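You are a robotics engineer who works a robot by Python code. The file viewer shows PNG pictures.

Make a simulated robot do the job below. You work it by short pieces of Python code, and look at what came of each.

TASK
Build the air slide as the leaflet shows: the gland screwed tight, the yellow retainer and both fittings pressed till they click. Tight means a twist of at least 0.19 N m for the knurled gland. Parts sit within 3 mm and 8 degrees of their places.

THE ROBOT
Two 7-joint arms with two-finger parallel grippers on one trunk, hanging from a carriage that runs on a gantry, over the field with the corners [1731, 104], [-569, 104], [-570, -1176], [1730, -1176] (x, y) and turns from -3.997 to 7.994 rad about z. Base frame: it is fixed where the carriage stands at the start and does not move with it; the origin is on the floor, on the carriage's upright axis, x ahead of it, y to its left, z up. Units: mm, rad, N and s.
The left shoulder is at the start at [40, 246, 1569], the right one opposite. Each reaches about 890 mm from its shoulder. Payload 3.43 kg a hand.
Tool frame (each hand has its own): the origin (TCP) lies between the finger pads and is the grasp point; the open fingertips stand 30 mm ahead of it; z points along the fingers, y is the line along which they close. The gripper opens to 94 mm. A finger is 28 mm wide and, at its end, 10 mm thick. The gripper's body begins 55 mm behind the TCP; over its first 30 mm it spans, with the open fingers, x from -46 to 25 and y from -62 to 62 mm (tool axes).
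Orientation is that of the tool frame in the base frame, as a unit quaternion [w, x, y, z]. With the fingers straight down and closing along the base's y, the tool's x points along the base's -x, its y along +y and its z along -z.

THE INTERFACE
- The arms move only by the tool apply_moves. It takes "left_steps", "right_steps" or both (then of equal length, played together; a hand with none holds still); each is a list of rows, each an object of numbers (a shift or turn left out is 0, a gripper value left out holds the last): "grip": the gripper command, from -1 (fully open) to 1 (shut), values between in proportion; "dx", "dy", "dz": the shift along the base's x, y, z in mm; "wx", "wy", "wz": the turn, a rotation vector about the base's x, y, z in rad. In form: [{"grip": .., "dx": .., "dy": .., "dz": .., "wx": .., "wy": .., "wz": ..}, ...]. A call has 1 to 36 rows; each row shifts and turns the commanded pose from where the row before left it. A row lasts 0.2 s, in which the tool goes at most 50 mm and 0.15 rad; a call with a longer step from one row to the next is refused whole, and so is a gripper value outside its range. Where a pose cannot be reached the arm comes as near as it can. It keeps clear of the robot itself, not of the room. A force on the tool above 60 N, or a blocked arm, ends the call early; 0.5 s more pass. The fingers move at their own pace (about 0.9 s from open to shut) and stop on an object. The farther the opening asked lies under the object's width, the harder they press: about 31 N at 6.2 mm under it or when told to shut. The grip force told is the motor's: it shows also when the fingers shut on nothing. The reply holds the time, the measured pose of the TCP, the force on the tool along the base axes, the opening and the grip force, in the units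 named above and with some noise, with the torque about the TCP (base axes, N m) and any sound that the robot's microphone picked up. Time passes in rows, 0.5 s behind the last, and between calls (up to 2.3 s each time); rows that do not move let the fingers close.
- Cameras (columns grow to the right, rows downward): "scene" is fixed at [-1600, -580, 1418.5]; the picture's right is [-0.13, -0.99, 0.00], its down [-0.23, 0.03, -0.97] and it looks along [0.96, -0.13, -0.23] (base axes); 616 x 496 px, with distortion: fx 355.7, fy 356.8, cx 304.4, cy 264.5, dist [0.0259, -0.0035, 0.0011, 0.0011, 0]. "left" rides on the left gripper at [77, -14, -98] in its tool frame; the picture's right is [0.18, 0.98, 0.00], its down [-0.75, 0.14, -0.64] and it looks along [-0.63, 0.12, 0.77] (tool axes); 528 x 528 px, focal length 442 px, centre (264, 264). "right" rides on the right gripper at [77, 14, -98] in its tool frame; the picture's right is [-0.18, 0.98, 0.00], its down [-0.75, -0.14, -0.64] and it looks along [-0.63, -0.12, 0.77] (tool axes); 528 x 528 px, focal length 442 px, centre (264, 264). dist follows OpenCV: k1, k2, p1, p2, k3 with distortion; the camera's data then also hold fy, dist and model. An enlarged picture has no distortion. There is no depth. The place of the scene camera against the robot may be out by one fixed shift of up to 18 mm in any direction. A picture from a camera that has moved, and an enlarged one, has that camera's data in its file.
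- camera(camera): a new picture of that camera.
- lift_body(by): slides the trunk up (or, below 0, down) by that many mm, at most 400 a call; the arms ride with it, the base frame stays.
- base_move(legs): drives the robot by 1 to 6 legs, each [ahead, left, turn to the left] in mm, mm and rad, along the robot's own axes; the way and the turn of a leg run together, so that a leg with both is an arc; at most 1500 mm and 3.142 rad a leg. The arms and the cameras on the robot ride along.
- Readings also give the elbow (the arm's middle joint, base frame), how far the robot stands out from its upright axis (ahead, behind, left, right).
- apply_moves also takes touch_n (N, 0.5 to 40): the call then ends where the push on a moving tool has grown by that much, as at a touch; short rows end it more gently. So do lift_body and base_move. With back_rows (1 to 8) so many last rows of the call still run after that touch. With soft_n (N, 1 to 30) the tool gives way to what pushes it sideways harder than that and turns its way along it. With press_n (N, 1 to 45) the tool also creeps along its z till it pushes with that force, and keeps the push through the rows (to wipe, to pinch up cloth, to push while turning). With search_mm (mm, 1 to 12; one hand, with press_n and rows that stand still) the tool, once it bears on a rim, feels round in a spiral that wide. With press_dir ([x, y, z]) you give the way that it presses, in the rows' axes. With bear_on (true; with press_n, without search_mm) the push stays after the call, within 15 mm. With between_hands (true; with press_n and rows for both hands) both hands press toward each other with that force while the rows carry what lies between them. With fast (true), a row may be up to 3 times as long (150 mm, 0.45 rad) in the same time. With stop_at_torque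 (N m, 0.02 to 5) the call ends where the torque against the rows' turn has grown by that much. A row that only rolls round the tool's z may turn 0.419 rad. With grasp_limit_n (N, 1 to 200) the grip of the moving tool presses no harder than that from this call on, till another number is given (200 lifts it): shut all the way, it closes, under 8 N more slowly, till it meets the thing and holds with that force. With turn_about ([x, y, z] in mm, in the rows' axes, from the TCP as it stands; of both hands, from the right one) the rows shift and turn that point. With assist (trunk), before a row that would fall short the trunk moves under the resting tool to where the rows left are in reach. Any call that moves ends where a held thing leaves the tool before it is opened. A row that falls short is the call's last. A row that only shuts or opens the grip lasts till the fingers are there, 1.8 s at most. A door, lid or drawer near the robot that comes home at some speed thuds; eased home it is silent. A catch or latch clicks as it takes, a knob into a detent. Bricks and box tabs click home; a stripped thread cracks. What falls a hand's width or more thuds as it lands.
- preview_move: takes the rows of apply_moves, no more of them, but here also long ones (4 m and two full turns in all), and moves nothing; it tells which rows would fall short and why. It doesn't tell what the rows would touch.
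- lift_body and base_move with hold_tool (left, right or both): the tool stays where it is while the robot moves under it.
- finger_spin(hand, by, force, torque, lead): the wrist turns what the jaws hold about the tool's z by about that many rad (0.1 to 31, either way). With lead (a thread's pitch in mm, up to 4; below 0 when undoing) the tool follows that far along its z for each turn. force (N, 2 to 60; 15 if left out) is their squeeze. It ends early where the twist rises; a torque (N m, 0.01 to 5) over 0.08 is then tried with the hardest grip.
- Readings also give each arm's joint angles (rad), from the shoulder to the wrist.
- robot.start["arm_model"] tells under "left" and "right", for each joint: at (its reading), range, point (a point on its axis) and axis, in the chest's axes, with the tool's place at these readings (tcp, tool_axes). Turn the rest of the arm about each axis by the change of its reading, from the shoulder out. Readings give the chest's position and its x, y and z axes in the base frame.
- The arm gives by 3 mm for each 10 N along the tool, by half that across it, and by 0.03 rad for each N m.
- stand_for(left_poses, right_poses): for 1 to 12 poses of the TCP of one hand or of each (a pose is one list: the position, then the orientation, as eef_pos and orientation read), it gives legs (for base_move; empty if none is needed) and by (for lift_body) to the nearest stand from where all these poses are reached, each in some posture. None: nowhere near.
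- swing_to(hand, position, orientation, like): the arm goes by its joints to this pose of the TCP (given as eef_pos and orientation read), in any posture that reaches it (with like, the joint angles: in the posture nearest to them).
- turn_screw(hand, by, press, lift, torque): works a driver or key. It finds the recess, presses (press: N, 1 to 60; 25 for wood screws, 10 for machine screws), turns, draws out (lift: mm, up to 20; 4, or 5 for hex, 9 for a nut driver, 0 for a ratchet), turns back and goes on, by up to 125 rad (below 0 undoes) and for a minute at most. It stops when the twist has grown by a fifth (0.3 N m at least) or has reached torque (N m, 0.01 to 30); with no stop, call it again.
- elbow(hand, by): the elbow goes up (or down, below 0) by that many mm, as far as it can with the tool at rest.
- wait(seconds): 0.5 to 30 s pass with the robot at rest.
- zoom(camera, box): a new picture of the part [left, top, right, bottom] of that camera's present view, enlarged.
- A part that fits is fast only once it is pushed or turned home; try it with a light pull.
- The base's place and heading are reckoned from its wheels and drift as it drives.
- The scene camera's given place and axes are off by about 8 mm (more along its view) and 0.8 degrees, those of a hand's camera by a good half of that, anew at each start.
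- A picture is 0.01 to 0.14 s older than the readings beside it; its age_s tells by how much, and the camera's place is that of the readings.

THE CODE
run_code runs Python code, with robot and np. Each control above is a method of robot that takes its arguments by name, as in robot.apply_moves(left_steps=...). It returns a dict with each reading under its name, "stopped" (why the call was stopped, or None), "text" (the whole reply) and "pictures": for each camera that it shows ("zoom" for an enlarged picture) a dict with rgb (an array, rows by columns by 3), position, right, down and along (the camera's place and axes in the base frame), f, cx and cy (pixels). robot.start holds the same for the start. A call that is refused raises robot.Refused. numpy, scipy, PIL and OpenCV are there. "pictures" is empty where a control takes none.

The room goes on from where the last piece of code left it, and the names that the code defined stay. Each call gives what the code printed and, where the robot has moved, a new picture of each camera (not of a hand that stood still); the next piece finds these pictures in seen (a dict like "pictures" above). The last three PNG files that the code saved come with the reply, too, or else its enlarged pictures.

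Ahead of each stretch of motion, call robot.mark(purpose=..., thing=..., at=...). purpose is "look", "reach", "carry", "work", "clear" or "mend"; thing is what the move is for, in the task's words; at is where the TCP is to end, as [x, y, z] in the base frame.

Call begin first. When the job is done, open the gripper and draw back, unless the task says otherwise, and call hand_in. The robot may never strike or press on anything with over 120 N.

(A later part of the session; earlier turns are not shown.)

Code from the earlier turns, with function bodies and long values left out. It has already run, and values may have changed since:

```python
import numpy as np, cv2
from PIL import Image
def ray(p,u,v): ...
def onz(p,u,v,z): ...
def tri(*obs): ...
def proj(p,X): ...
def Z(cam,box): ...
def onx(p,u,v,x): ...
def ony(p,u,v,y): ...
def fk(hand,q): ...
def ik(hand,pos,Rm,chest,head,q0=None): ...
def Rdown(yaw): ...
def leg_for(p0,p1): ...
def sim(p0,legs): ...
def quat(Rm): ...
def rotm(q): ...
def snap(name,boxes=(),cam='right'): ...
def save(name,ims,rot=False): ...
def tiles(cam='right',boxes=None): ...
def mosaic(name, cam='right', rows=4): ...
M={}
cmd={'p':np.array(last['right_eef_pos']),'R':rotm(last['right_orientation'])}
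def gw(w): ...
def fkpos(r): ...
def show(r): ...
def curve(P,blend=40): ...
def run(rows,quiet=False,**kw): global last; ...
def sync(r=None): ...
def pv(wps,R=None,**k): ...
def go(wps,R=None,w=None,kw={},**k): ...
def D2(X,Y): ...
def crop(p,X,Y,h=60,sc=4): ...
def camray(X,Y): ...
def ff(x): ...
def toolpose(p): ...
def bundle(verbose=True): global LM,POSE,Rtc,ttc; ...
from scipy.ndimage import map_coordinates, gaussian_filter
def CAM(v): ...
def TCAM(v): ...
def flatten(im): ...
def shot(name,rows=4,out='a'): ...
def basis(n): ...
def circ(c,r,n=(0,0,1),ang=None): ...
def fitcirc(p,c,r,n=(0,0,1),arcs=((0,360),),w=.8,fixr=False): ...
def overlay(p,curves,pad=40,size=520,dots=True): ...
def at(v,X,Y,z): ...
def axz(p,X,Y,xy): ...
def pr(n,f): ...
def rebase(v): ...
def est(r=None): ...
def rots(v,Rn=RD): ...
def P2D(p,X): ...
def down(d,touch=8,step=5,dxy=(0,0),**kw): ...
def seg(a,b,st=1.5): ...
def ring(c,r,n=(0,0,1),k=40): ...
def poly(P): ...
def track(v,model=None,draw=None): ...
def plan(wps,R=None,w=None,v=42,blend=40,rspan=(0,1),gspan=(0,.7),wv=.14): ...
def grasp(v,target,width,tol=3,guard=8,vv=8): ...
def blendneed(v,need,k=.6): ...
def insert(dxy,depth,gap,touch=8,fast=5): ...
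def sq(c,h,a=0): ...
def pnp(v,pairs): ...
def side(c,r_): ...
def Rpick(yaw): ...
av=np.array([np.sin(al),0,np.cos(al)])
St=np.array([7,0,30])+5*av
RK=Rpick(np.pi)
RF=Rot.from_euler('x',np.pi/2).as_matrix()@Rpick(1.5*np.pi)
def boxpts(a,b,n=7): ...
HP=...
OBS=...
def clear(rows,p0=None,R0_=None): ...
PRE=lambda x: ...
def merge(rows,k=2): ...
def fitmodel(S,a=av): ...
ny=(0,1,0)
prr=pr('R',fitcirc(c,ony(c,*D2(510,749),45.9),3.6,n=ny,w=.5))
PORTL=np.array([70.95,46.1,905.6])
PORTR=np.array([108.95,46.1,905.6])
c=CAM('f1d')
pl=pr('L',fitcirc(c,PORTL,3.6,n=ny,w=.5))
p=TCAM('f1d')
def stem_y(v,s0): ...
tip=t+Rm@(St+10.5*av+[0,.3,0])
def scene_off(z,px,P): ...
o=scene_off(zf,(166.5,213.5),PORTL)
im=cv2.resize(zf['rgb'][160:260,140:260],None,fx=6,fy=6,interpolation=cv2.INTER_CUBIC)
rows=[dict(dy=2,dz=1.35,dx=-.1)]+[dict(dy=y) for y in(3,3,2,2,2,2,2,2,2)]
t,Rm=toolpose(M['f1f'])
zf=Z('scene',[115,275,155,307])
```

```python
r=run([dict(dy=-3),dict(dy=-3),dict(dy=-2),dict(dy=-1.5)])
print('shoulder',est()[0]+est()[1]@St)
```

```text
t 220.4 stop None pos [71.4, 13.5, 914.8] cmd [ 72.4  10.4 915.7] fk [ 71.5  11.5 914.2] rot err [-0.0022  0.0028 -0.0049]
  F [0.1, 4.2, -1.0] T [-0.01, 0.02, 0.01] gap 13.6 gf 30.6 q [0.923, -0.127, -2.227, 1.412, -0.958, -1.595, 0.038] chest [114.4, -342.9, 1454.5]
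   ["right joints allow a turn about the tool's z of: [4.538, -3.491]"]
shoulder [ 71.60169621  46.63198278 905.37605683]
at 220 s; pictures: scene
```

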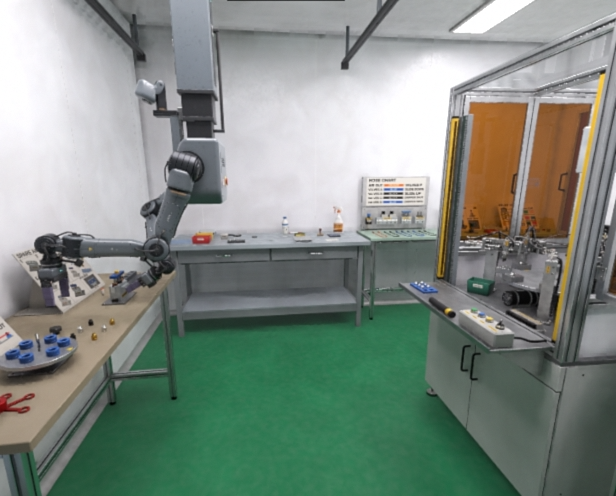

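```python
OFF=np.array([-1.6,-.9,-.6])
G2=np.array([157.7,186.7,861])-RK@St
OBS['fit1']=((63,22,897),(79,46,914))
s=cmd['p'].copy()
rows=plan([s+[2,-34,24],(215,10,985),G2+[25,-15,80]-OFF,G2+[0,0,30]-OFF],RK,w=36,blend=[16,70,35],v=36,rspan=(.07,.92),wv=.148,gspan=(.1,1))
print(len(rows));p3=s+sum(np.array([x['dx'],x['dy'],x['dz']]) for x in rows[:2]);print(p3,clear(rows[2:],p3))
print(np.round(s+np.cumsum([[x['dx'],x['dy'],x['dz']] for x in rows],0))[:6])
tx=robot.preview_move(right_steps=rows+[dict(dz=-30)])['text'];print(tx)
assert 'short' not in tx and min(v[0] for v in clear(rows[2:],p3).values())>6
robot.mark(purpose='clear',thing='first fitting',at=[73,-20,938])
run([{'grip':gw(28)}],quiet=True)
robot.mark(purpose='reach',thing='second fitting',at=[float(a) for a in G2])
r=run(rows)
shot('f2');t,Rm=toolpose(M['f2']);print(t,t-cmd['p']);rots('f2',RK);save('b',[Z('scene',[90,255,150,303])])
```

```text
20
[ 73.36663794  -6.03284502 927.28747748] {'table': (42.7, 17), 'body': (16.1, 6), 'top': (27.7, 4), 'port': (35.5, 2), 'fit1': (19.9, 0), 'leaflet': (39.1, 17)}
[[ 73.   6. 919.]
 [ 73.  -6. 927.]
 [ 81. -20. 941.]
 [101. -17. 948.]
 [121. -12. 955.]
 [142.  -7. 961.]]
every row is in reach
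t 225.7 stop None pos [168.0, 187.8, 925.2] cmd [168.2 187.6 926.1] fk [167.4 187.  924.4] rot err [-0.0023 -0.0016  0.0068]
  F [0.0, 0.2, 1.6] T [0.02, -0.01, -0.01] gap 36.5 gf 0.1 q [0.731, 0.227, -0.812, 0.881, -1.166, -0.368, 0.112] chest [114.6, -343.3, 1454.7]
   ["right joints allow a turn about the tool's z of: [3.84, -4.189]"]
[167.26864107 187.22937699 925.03943852] [-0.9691811  -0.37062301 -1.04132359]
f2 [-3.9 -3.2  6.2] [-2.3 -1.6  6.8] [-4.4 -1.7  5. ] [0.002, 0.966, 0.003, -0.258]
at 226 s; pictures: scene, right, a.png, b.png
```

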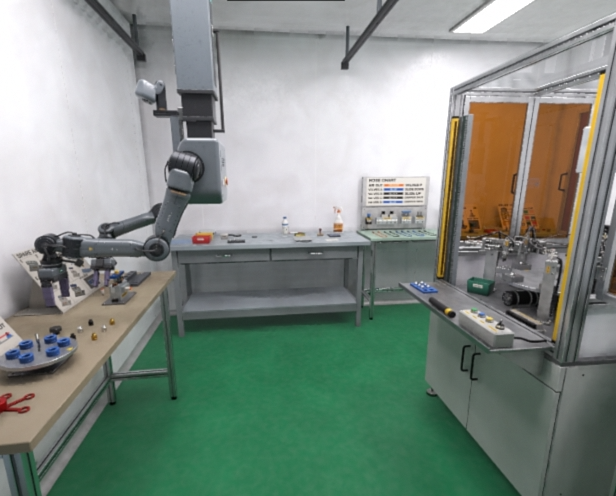

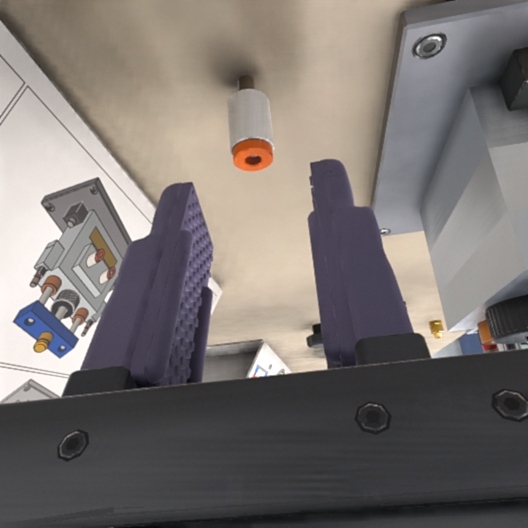

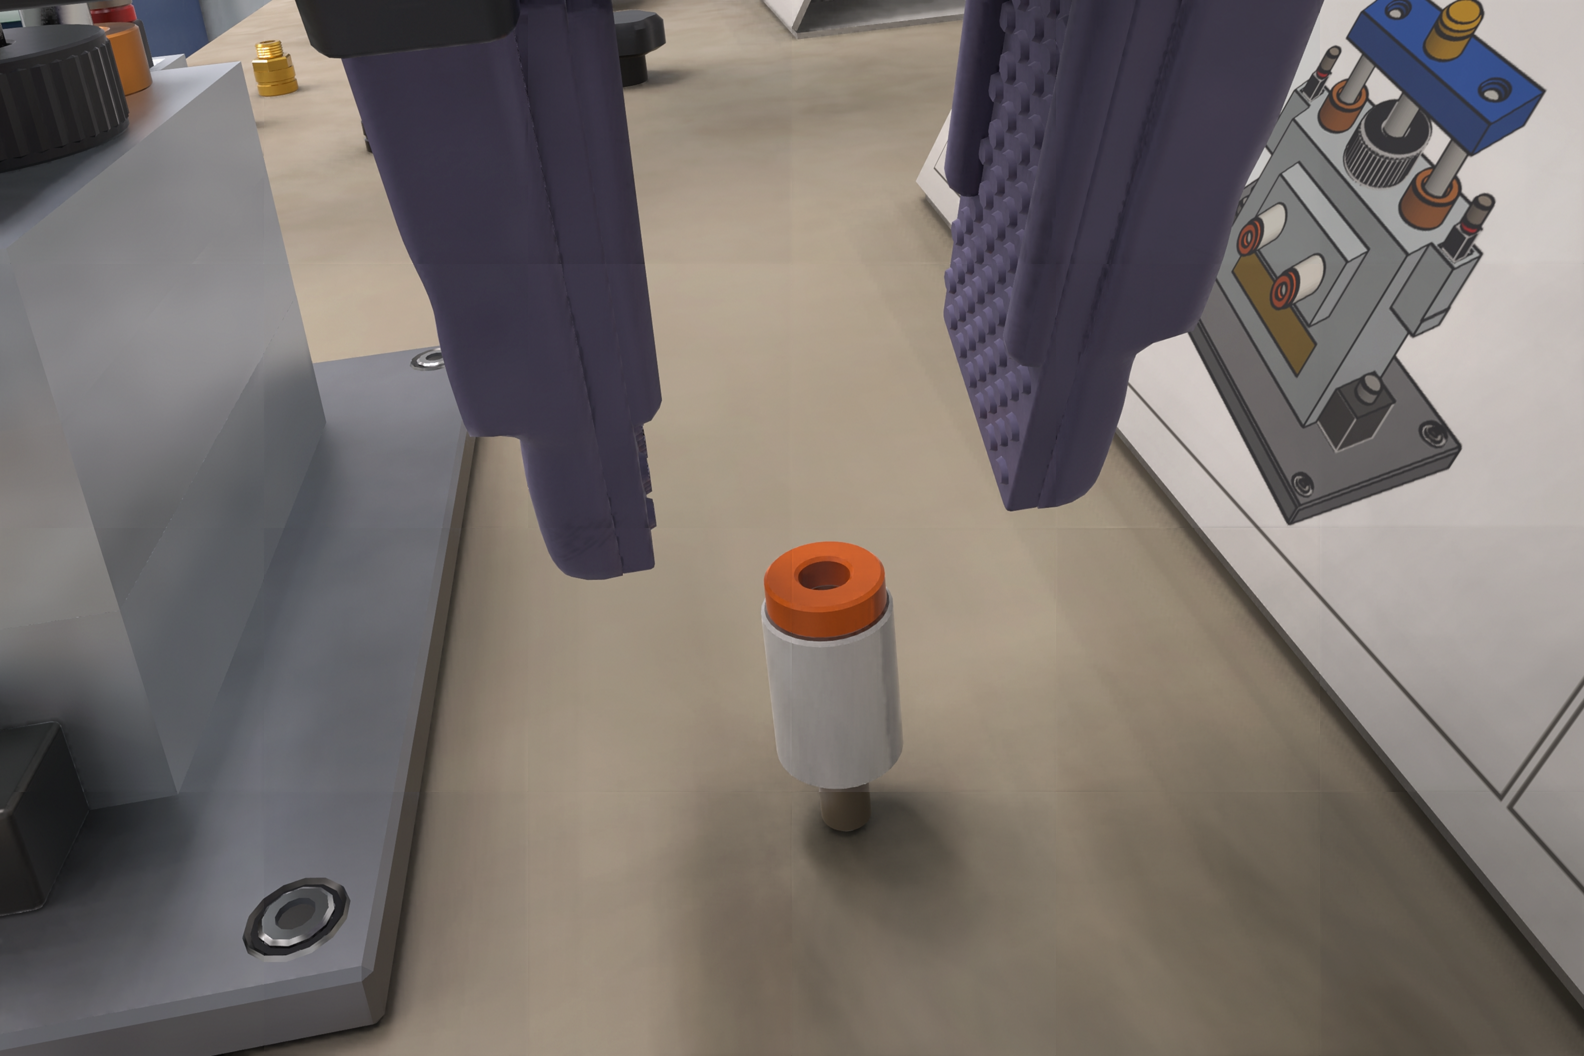

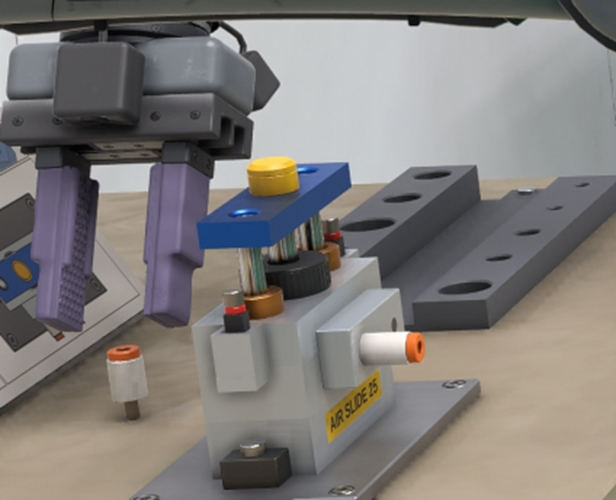

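```python
t,Rm=pnp('f2',[((157.7,186.7,884.3),(824.5,573.5),.2),((165.95,124.9,858.4),(296,912),.3),((157.7,186.7,851),(845.5,813),.3)])
e=cmd['p']+(G2-t)+.4*(t-cmd['p']-OFF)+[0,.4,.2];print(G2,e)
r=go([(e[0],e[1],cmd['p'][2]-10),e],v=8,blend=6,kw=dict(touch_n=6))
shot('f2b');t,Rm=toolpose(M['f2b']);print(t,t-G2)
save('b',[overlay(TCAM('f2b'),fitmodel(St+[0,.2,0]))])
s=cmd['p'].copy();P2=PRE(108.95)+[0,4,.5]-OFF
rows=plan([s+[3,0,50],(222,120,965),(205,-15,945),P2+[4,-14,2],P2],RF,blend=[32,45,50,14],v=38,rspan=(.15,.97),wv=.148)
print(len(rows),clear(rows));print(robot.preview_move(right_steps=rows+[dict(dy=30)])['text'])
```

```text
pnp [166.68 187.51 925.17] minus cmd [-1.55 -0.09 -0.91] [ 0.2 -0.8 -0.1 -0.1 -0.3  1.5 -0.8  0.4  0.2  0.1  0.2  0. ]
[166.63782217 186.7        895.48076211] [168.21032206 187.51145292 896.4670644 ]
7 rows
t 227.7 stop None pos [167.6, 188.1, 895.7] cmd [168.2 187.5 896.5] fk [170.  187.6 895.1] rot err [-0.0023 -0.0016  0.0068]
  F [-0.3, -0.9, 0.4] T [-0.02, 0.0, 0.0] gap 36.5 gf 0.0 q [0.738, 0.19, -0.841, 0.75, -1.098, -0.325, 0.019] chest [114.6, -343.3, 1454.7]
   ["right joints allow a turn about the tool's z of: [4.014, -4.189]"]
[168.48604644 187.78866027 895.45967775] [ 1.84822426  1.08866027 -0.02108436]
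21 {'table': (17.5, 0), 'body': (16.5, 11), 'top': (29.7, 0), 'port': (20.5, 20), 'fit1': (0.0, 19), 'leaflet': (26.7, 0)}
every row is in reach
at 228 s; pictures: scene, right, a.png, b.png
```

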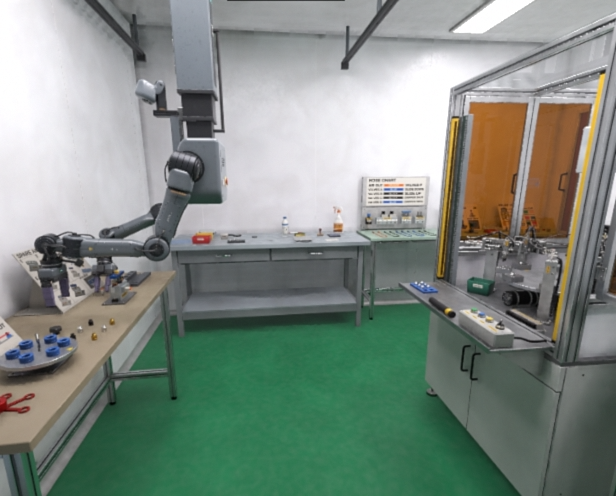

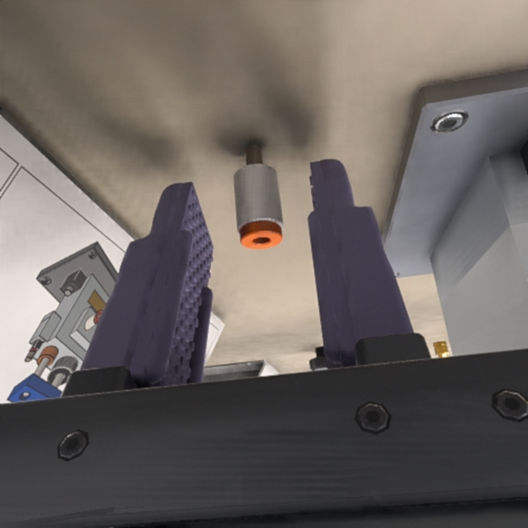

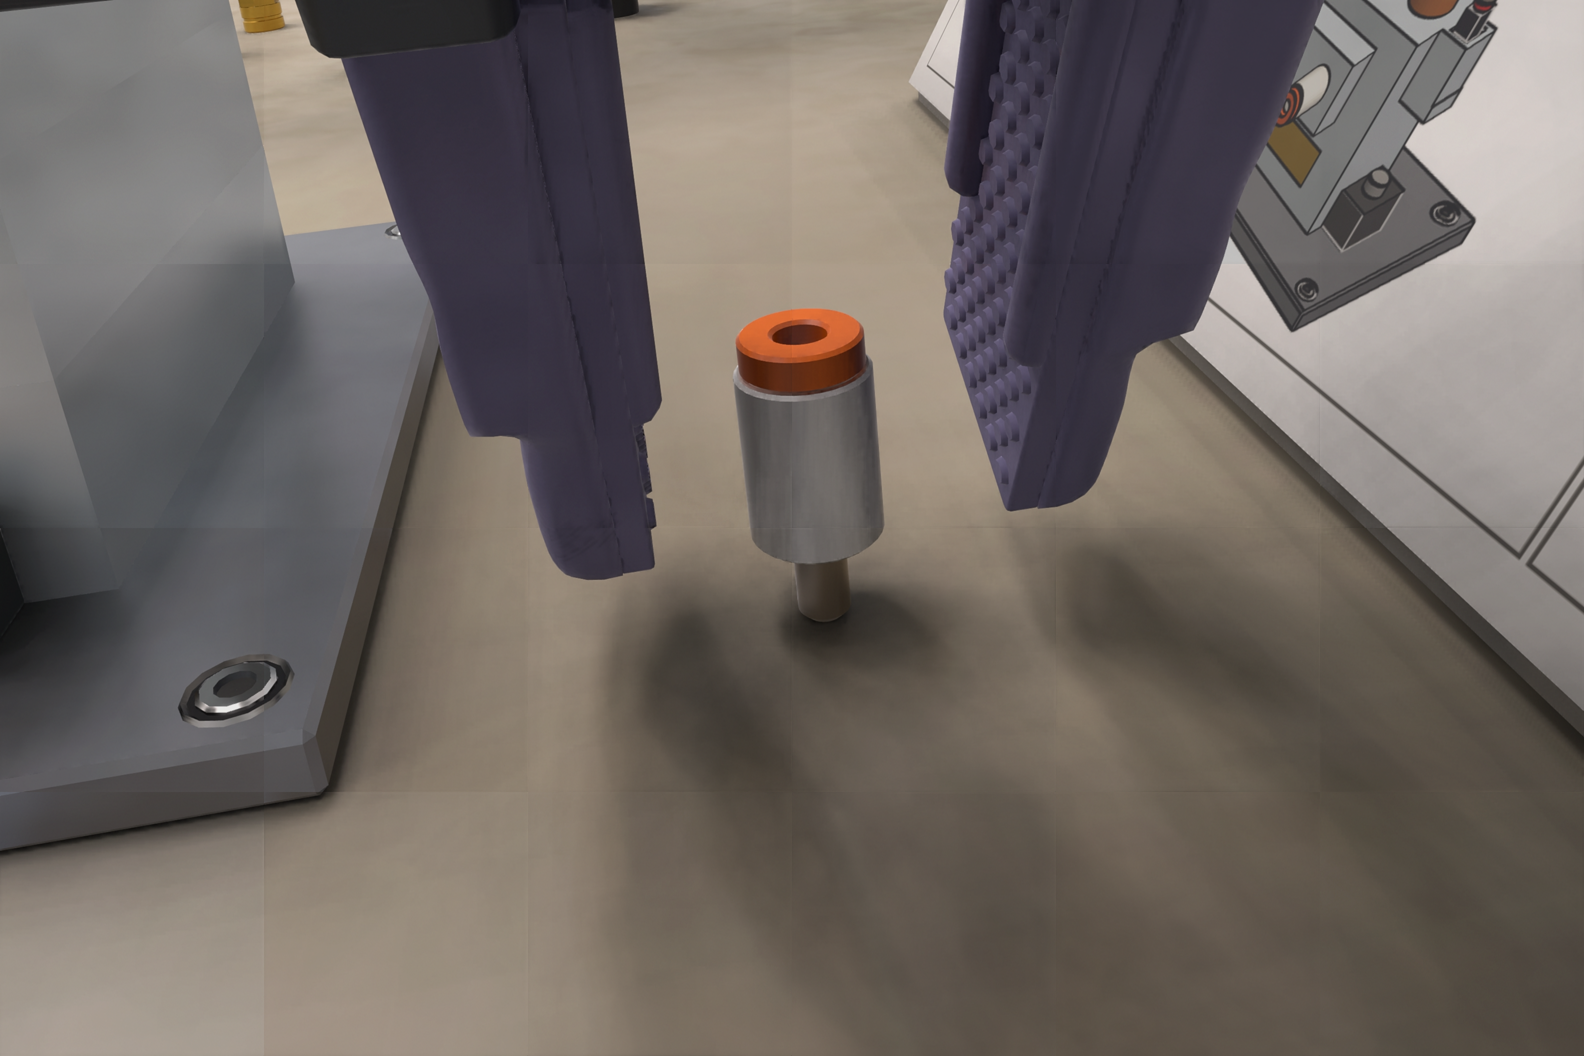

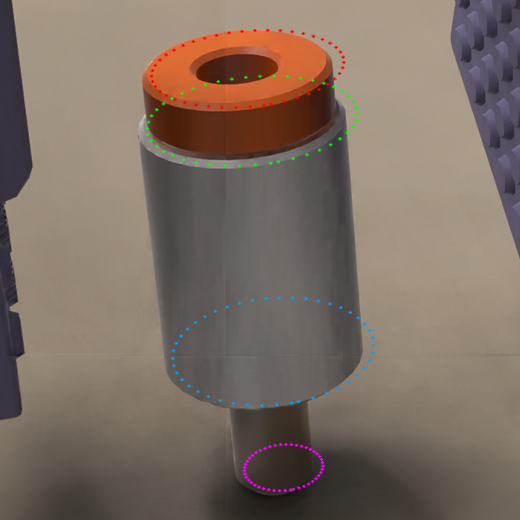

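```python
HP=np.vstack([HP[:3*343],boxpts((-14,-24,-55),(14,24,30)),boxpts(St+10*av-4,St+10*av+4,3),boxpts(St-8,St+8,3)])
cl=clear(rows[2:],s+sum(np.array([x['dx'],x['dy'],x['dz']]) for x in rows[:2]));print(cl);assert min(v[0] for v in cl.values())>5
r=run([dict(dy=-.75),{'grip':1}]);assert abs(r['right_finger_gap']-13.8)<1.5
robot.mark(purpose='carry',thing='second fitting',at=[109,11.6,914.6])
s=cmd['p'].copy()
r=go([s+[3,0,50],(226,120,965),(208,-18,945),P2+[4,-14,2],P2],RF,blend=[32,45,50,14],v=38,rspan=(.15,.97),wv=.148)
shot('f2d');t,Rm=toolpose(M['f2d']);print(t,t-cmd['p']);rots('f2d',RF);zf=Z('scene',[115,275,155,307]);save('b',[zf,overlay(TCAM('f2d'),fitmodel(St+[0,.2,0]),size=500)])
```

```text
{'table': (32.7, 0), 'body': (18.6, 18), 'top': (32.3, 0), 'port': (3.5, 18), 'fit1': (7.5, 18), 'leaflet': (53.7, 0)}
Traceback (most recent call last):
  File "code74", line 3, in <module>
    cl=clear(rows[2:],s+sum(np.array([x['dx'],x['dy'],x['dz']]) for x in rows[:2]));print(cl);assert min(v[0] for v in cl.values())>5
                                                                                                     ^^^^^^^^^^^^^^^^^^^^^^^^^^^^^^^^
AssertionError
at 228 s; pictures: none, as the robot has not moved
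```

```python
r=run([dict(dy=-.75),{'grip':1}]);assert abs(r['right_finger_gap']-13.8)<1.5
robot.mark(purpose='carry',thing='second fitting',at=[109,11.6,914.6])
s=cmd['p'].copy()
r=go([s+[3,0,50],(226,120,965),(208,-18,945),P2+[4,-14,2],P2],RF,blend=[32,45,50,14],v=38,rspan=(.15,.97),wv=.148)
shot('f2d');t,Rm=toolpose(M['f2d']);print(t,t-cmd['p']);rots('f2d',RF);zf=Z('scene',[115,275,155,307]);save('b',[zf,overlay(TCAM('f2d'),fitmodel(St+[0,.2,0]),size=500)])
```

```text
t 228.5 stop None pos [168.0, 187.2, 897.0] cmd [168.2 186.8 896.5] fk [168.3 187.  896.1] rot err [-0.001  -0.0036 -0.0039]
  F [-0.3, 0.0, 0.8] T [0.02, 0.01, -0.01] gap 13.7 gf 31.1 q [0.73, 0.195, -0.838, 0.77, -1.094, -0.33, 0.031] chest [114.5, -343.3, 1454.7]
   ["right joints allow a turn about the tool's z of: [4.014, -4.189]"]
21 rows
t 233.1 stop None pos [108.1, -8.6, 915.7] cmd [110.6  -7.6 915.4] fk [109.4  -8.4 913.6] rot err [-0.0035  0.0051 -0.0003]
  F [0.0, -0.8, -0.1] T [0.0, -0.03, 0.01] gap 13.7 gf 31.6 q [0.99, -0.014, -2.381, 1.607, -0.382, -1.658, -0.379] chest [114.5, -343.3, 1454.7]
   ["right joints allow a turn about the tool's z of: [3.84, -3.491]"]
[109.2347635   -8.41444208 914.52793009] [-1.3152365  -0.83367996 -0.90989208]
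f2d [-1.2  3.6 -0.6] [-3.5  5.1 -0.3] [-2.5  4.1  1.7] [-0.354, 0.614, 0.612, 0.351]
at 233 s; pictures: scene, right, a.png, b.png
```

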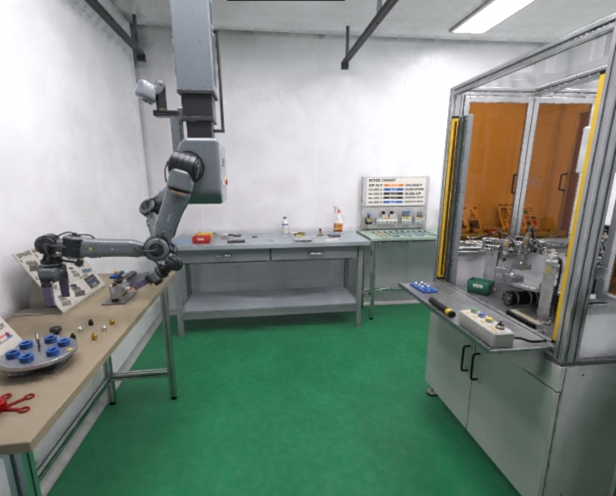

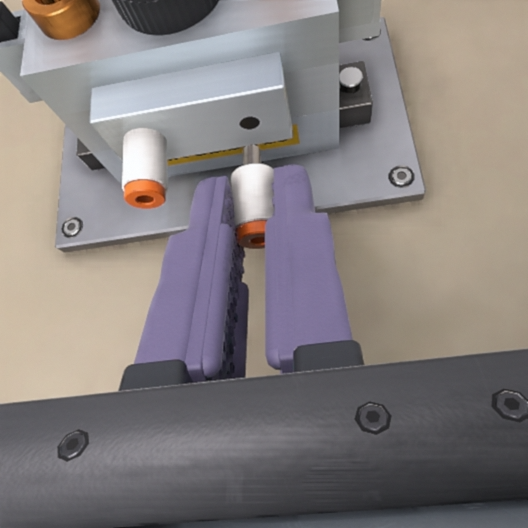

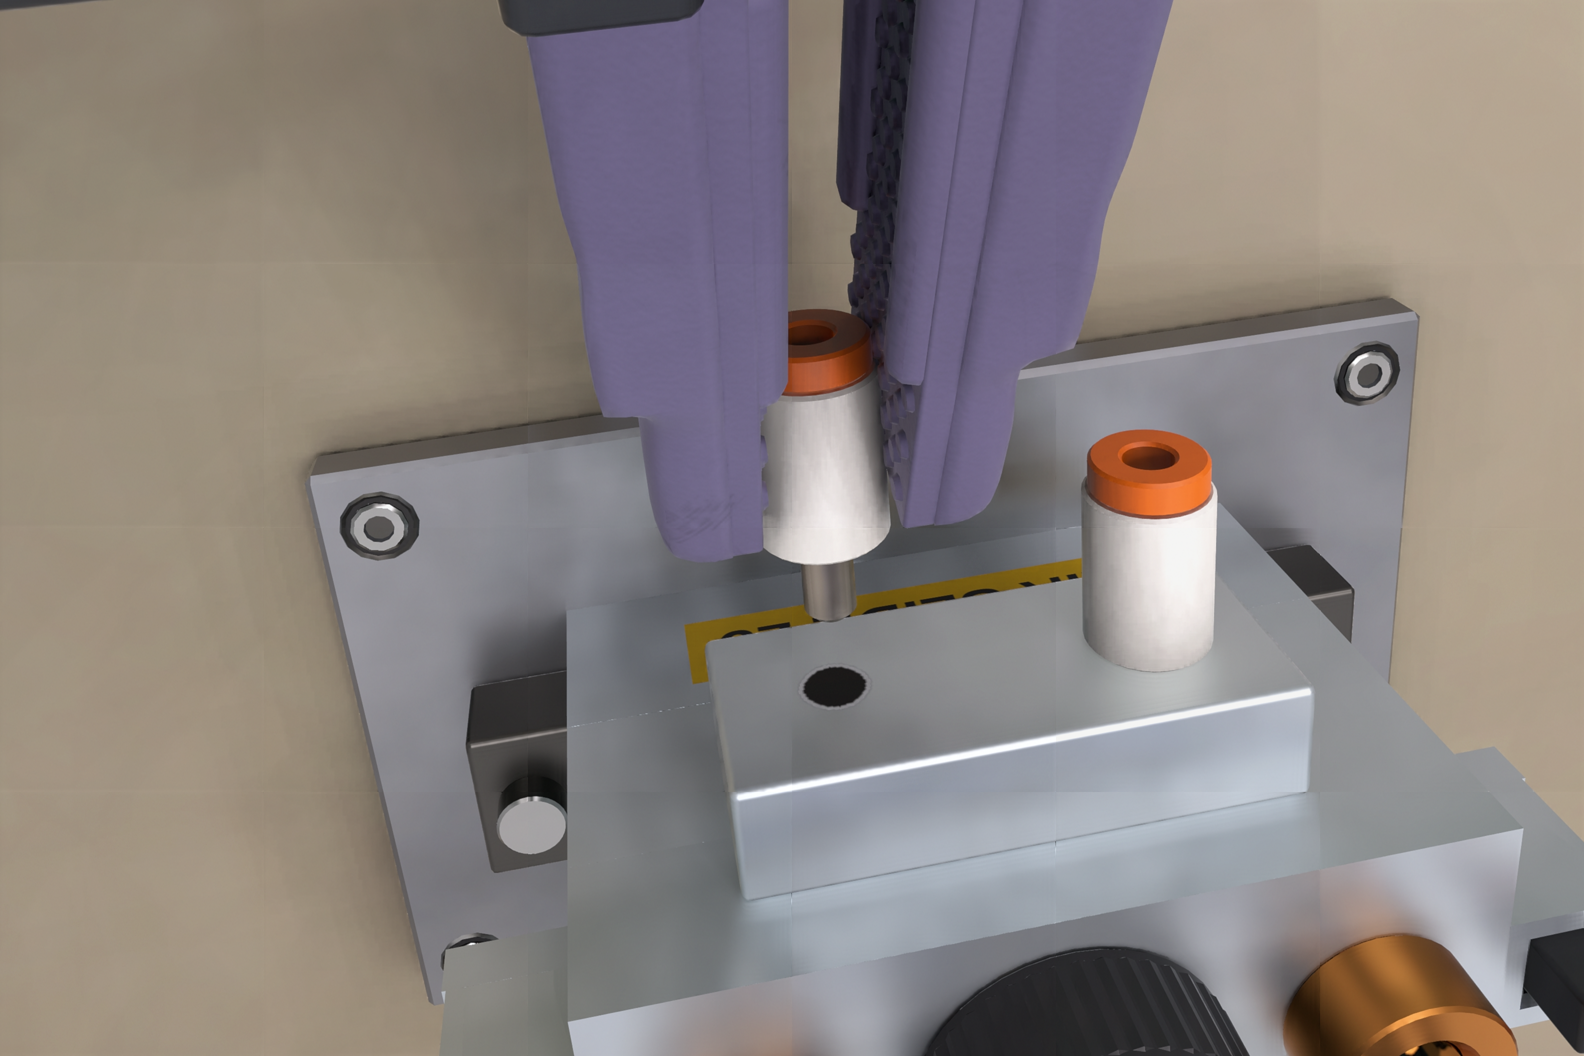

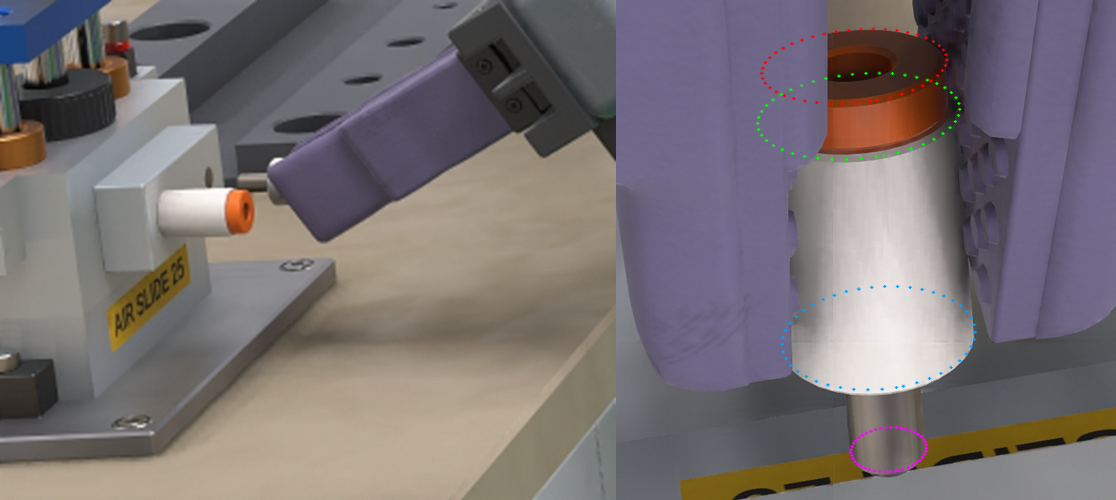

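```python
c=CAM('f2d');prr=pr('R',fitcirc(c,ony(c,*D2(835,686),45.9),3.5,n=ny,w=.5))
t,Rm=pnp('f2d',[(PORTR,P2D(c,prr[0]),.15),((37.95,61.9,929.6),(1523,828),.15),((141.95,61.9,929.6),(568,1022),.15),((165.9,42.9,858.3),(379,528),.25),((13.9,42.9,858.3),(1370,376),.25)])
c=CAM('f2d');prr=pr('R',fitcirc(c,PORTR,3.5,n=ny,w=.5))
tb,Rb=pnp('f2b',[((157.7,186.7,884.3),(799.5,333),.2),((165.95,124.9,858.4),(236,684),.3),((157.7,186.7,851),(823,605),.3)])
S2=Rb.T@(np.array([157.7,186.7,861])-tb);S2[1]=0;print(S2-St)
sy=stem_y('f2d',S2);print(sy)
tip=t+Rm@(S2+10.5*av+[0,np.median(sy.mean(1)),0]);print('tip',tip,'need',prr[0]-tip)
o=scene_off(zf,(208.7,177.6),PORTR)
im=cv2.resize(zf['rgb'][130:230,180:300],None,fx=6,fy=6,interpolation=cv2.INTER_CUBIC)
for P in list(circ(PORTR,3.6,ny)[::5])+list(circ(tip,3,ny)[::5])+[tip+[0,-k,s*3] for k in range(10) for s in(-1,1)]:
    q=(proj(zf,P)+o-[180,130]+.5)*6-.5;cv2.circle(im,(int(round(q[0])),int(round(q[1]))),1,(255,0,0),-1)
save('a',[im])
```

```text
R [110.09  45.9  907.44] 3.47 0.034
pnp [108.32  -9.07 914.02] minus cmd [-2.23 -1.49 -1.42] [-0.1  1.  -0.  -0.3  0.1 -0.2 -0.4 -0.8  0.2  0.4 -1.3 -0.9 -0.7 -0.
 -0.   0.3]
R [109.02  46.1  905.83] 3.5 0.034
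pnp [167.89 187.58 896.13] minus cmd [-0.32  0.07 -0.34] [ 0.2 -0.7  0.4 -0.1 -0.5  1.7 -0.9 -0.3  1.   0.   0.1  0. ]
[-0.87426545  0.          1.21449423]
[[-2.38  2.6 ]
 [-2.36  3.12]
 [-2.36  2.6 ]
 [-2.34  3.12]]
tip [108.5056513   36.4965787  903.60356853] need [0.50969352 9.6034213  2.22300123]
at 233 s; pictures: a.png
```

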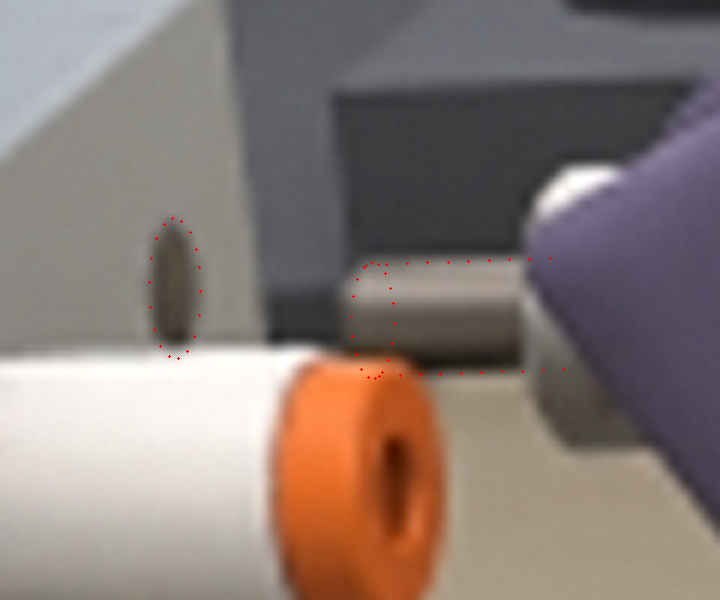

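```python
rows=[dict(dy=2,dz=1.6,dx=.4)]+[dict(dy=y) for y in(3,3,2,2,2,2,2,2,2)]
r=run(rows,touch_n=6)
shot('f2e');t,Rm=toolpose(M['f2e']);print(t,'shoulder',t+Rm@S2);zf=Z('scene',[115,275,155,307]);save('b',[zf])
```

```text
t 234.7 stop stopped in row 6 (right hand): the force on the tool changed by as much as was asked; the commanded pose now lies on the row's line, as far along as the tool got pos [110.6, 1.3, 915.7] cmd [111.   14.4 917. ] fk [110.    1.6 915.7] rot err [-0.0035  0.0061  0.0035]
  F [-1.8, 0.9, -0.5] T [0.02, 0.06, 0.1] gap 13.7 gf 30.9 q [1.009, -0.009, -2.379, 1.606, -0.384, -1.637, -0.377] chest [114.2, -343.3, 1454.7]
   ["right joints allow a turn about the tool's z of: [3.84, -3.491]", "stopped in row 6 (right hand): the force on the tool changed by as much as was asked; the commanded pose now lies on the row's line, as far along as the tool got"]
[110.3984427    1.55709687 915.81368583] shoulder [110.2341453   36.62654111 905.42472614]
at 235 s; pictures: scene, right, a.png, b.png
```

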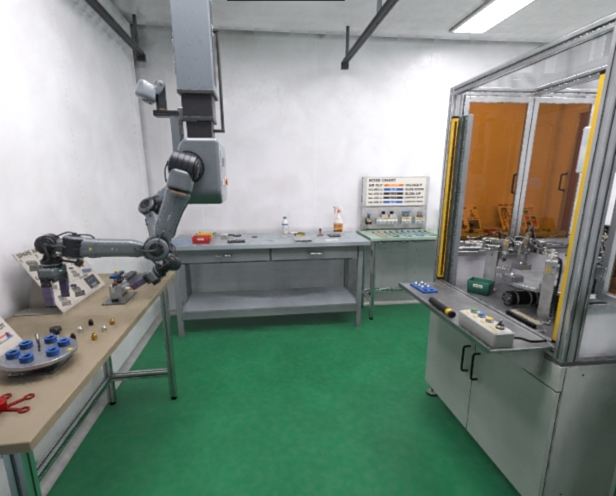

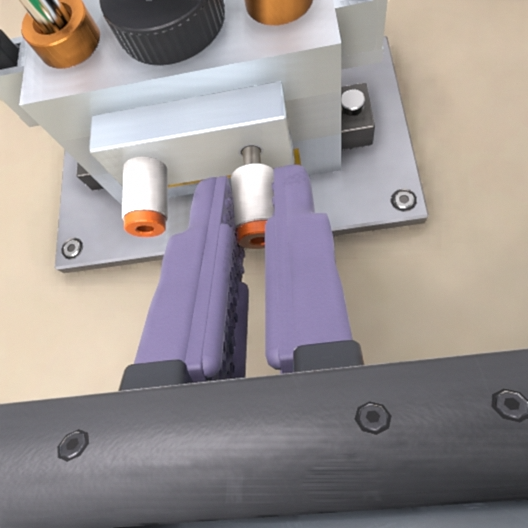

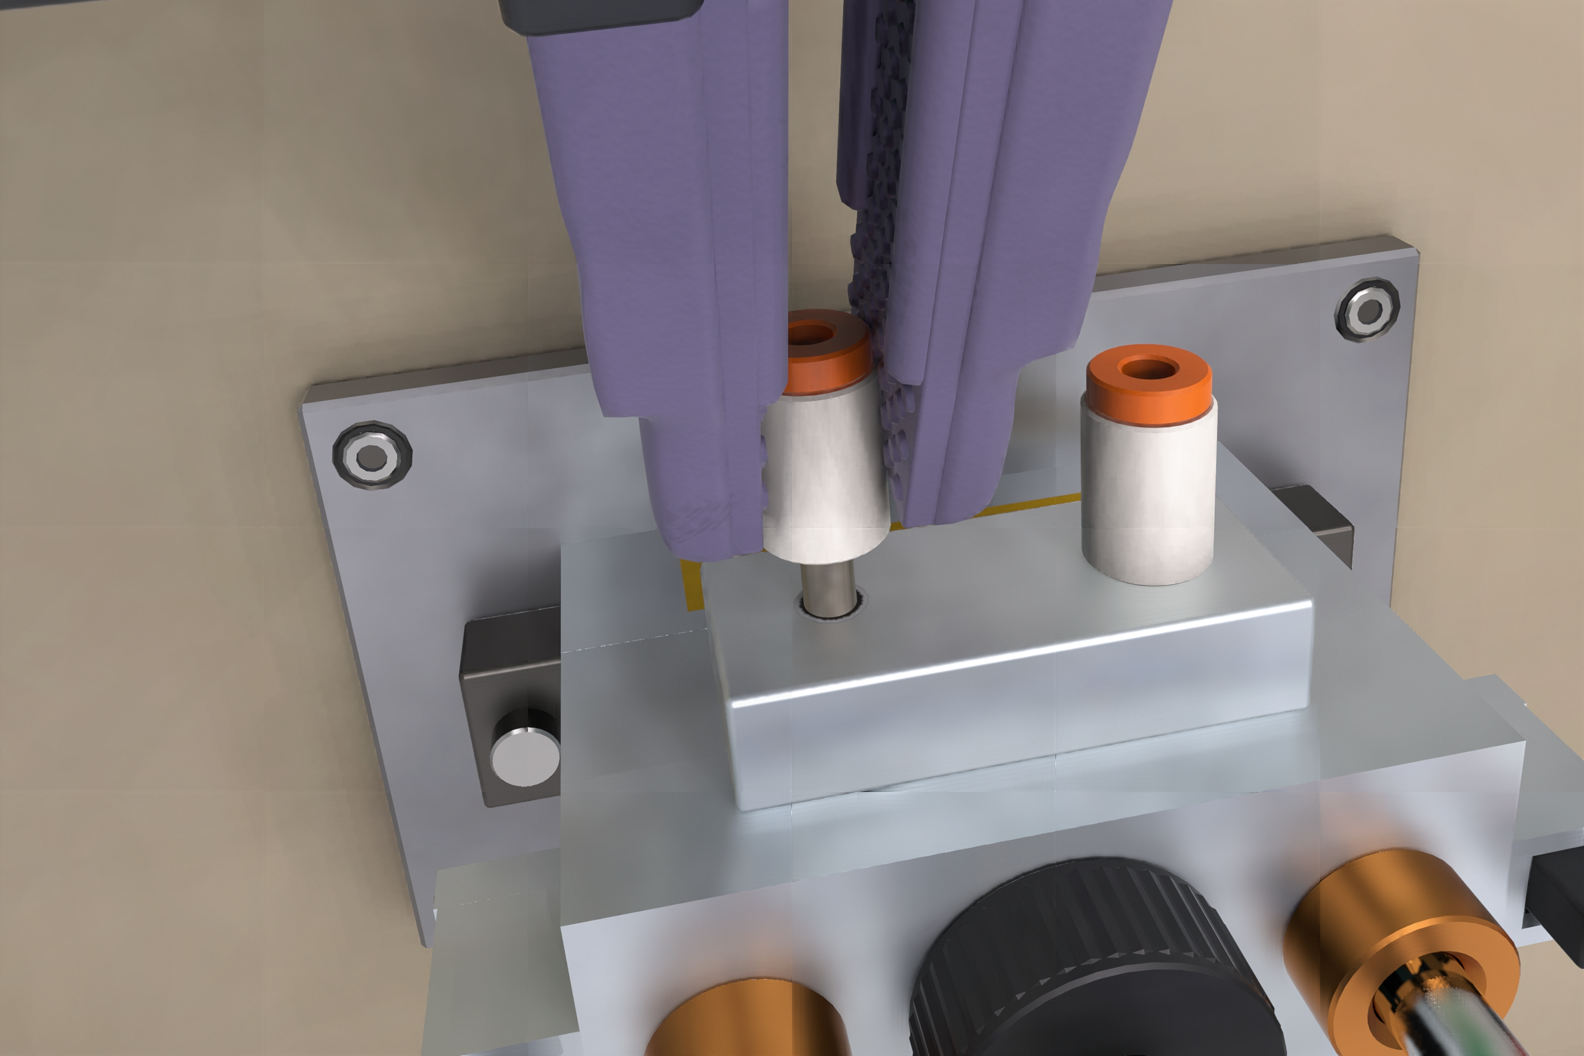

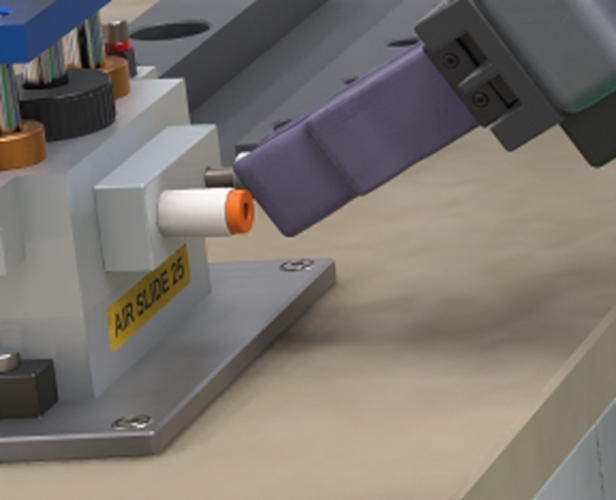

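```python
cmd['p'][1]=2.0
robot.mark(purpose='work',thing='second fitting',at=[109,11,915.5])
r=run([dict(dx=-.6,dy=.3)]+[dict(dy=y) for y in(1,1.5,2,2,2,1.5,1.5,1.5,1.5,1.5,1)],touch_n=22)
shot('f2f');t,Rm=toolpose(M['f2f']);print(t,'shoulder',t+Rm@S2);zf=Z('scene',[115,275,155,307]);save('b',[zf])
```

```text
t 237.5 stop None pos [109.9, 11.8, 918.1] cmd [110.4  19.3 917. ] fk [110.5  12.5 916.1] rot err [-0.0079  0.0056  0.0016]
  F [-0.8, -9.7, 3.8] T [0.07, -0.04, -0.01] gap 13.7 gf 31.0 q [1.025, -0.005, -2.372, 1.593, -0.387, -1.607, -0.38] chest [114.5, -344.2, 1455.0]
   ["right joints allow a turn about the tool's z of: [4.014, -3.491]", 'heard: snap']
[110.38160952  11.64047147 916.89072298] shoulder [110.27974109  46.66699857 906.35718519]
at 237 s; pictures: scene, right, a.png, b.png
```

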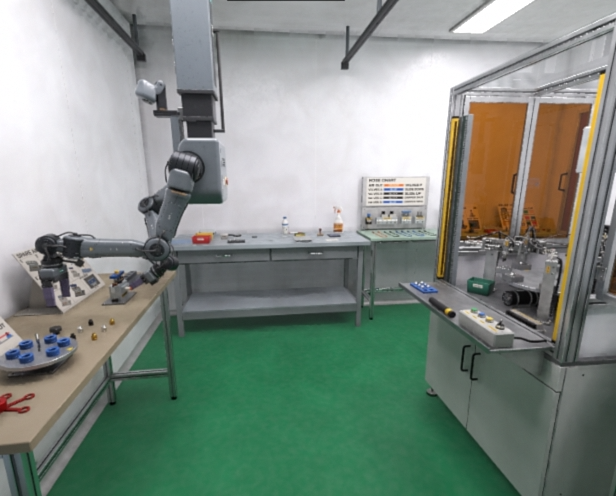

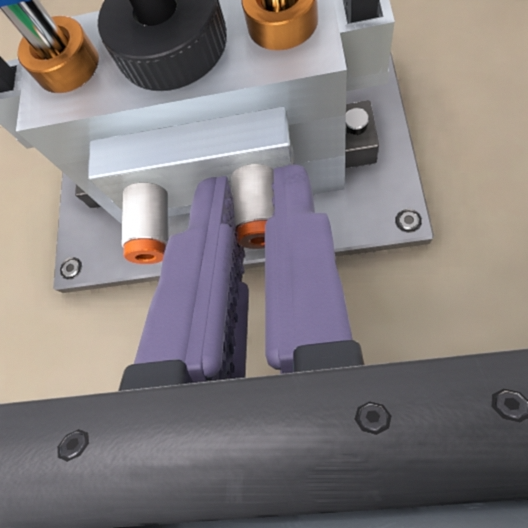

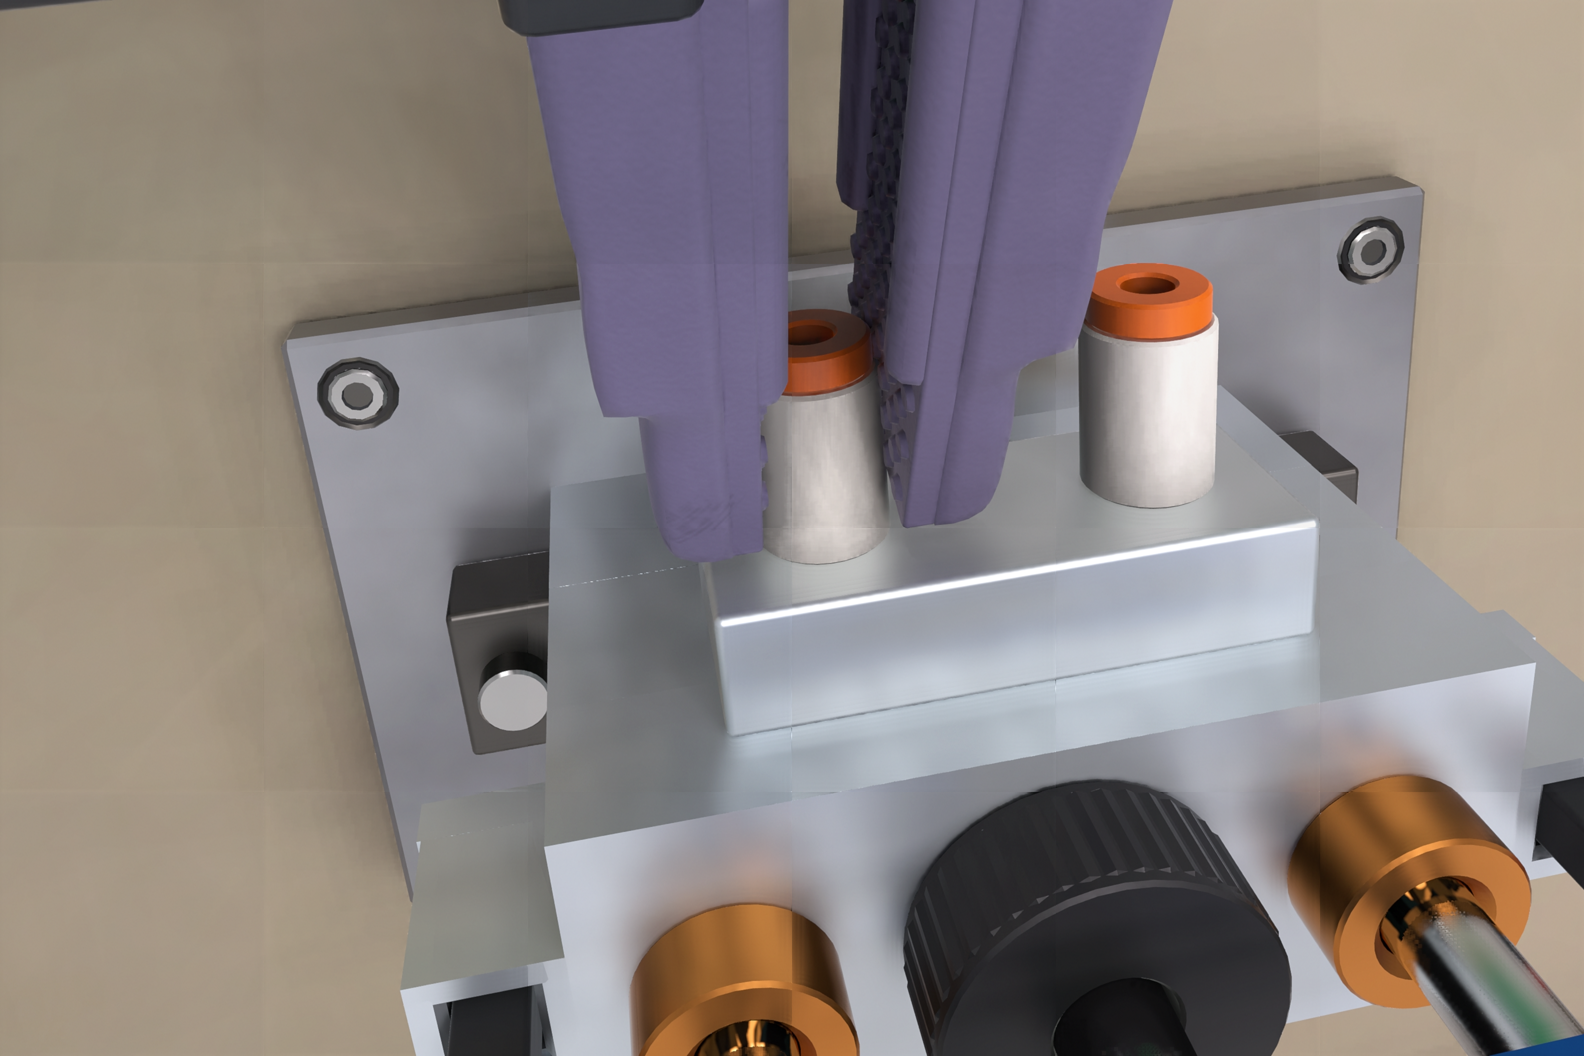

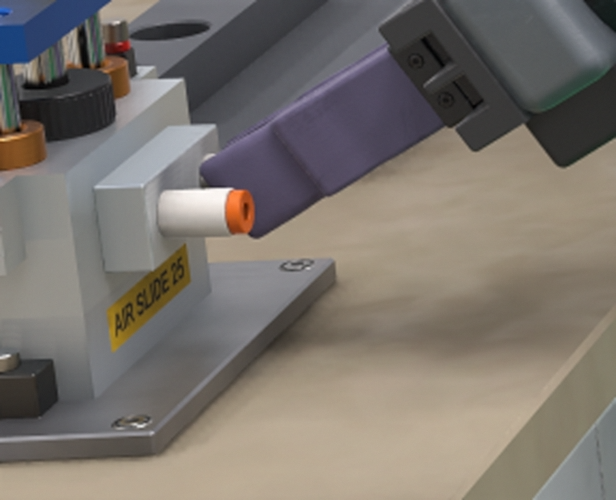

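```python
r=run([dict(dy=-3),dict(dy=-3),dict(dy=-2),dict(dy=-1.7)])
sh=est()[0]+est()[1]@S2;print('shoulder',sh)
assert sh[1]>45.2 and r['right_wrist_force'][1]>2
s=cmd['p'].copy()
rows=plan([s+[0,-42,30],(110,-45,1050)],w=94,blend=[22],v=30,gspan=(.3,1));tx=robot.preview_move(right_steps=rows)['text'];print(tx);assert 'short' not in tx
robot.mark(purpose='clear',thing='second fitting',at=[110,-45,1050])
run([{'grip':gw(23)}],quiet=True)
r=run(rows)
p=shot('end');Image.fromarray(p['rgb']).resize((1584,1056)).save('a.png');save('b',[Z('scene',[92,262,152,310]),Z('scene',[0,225,200,420])])
```

```text
t 238.4 stop None pos [109.8, 11.7, 917.9] cmd [110.4   9.6 917. ] fk [108.8  11.6 915.5] rot err [-0.0035  0.0051 -0.0003]
  F [-0.8, 2.9, -0.7] T [-0.01, 0.0, -0.01] gap 13.7 gf 31.1 q [1.018, -0.009, -2.374, 1.592, -0.387, -1.616, -0.379] chest [113.6, -342.5, 1454.5]
   ["right joints allow a turn about the tool's z of: [4.014, -3.491]"]
shoulder [109.04804436  46.67075582 905.87100394]
every row is in reach
t 241.3 stop None pos [108.9, -45.3, 1048.9] cmd [ 110.  -45. 1050.] fk [ 109.8  -45.1 1049.9] rot err [-0.0015  0.0042  0.0041]
  F [0.0, 0.5, -0.6] T [-0.01, 0.01, 0.01] gap 93.9 gf 0.0 q [0.995, 0.185, -2.112, 2.066, -0.391, -1.953, -0.668] chest [114.8, -342.9, 1456.5]
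   ["right joints allow a turn about the tool's z of: [0.0, -2.443]"]
at 241 s; pictures: scene, right, a.png, b.png
```

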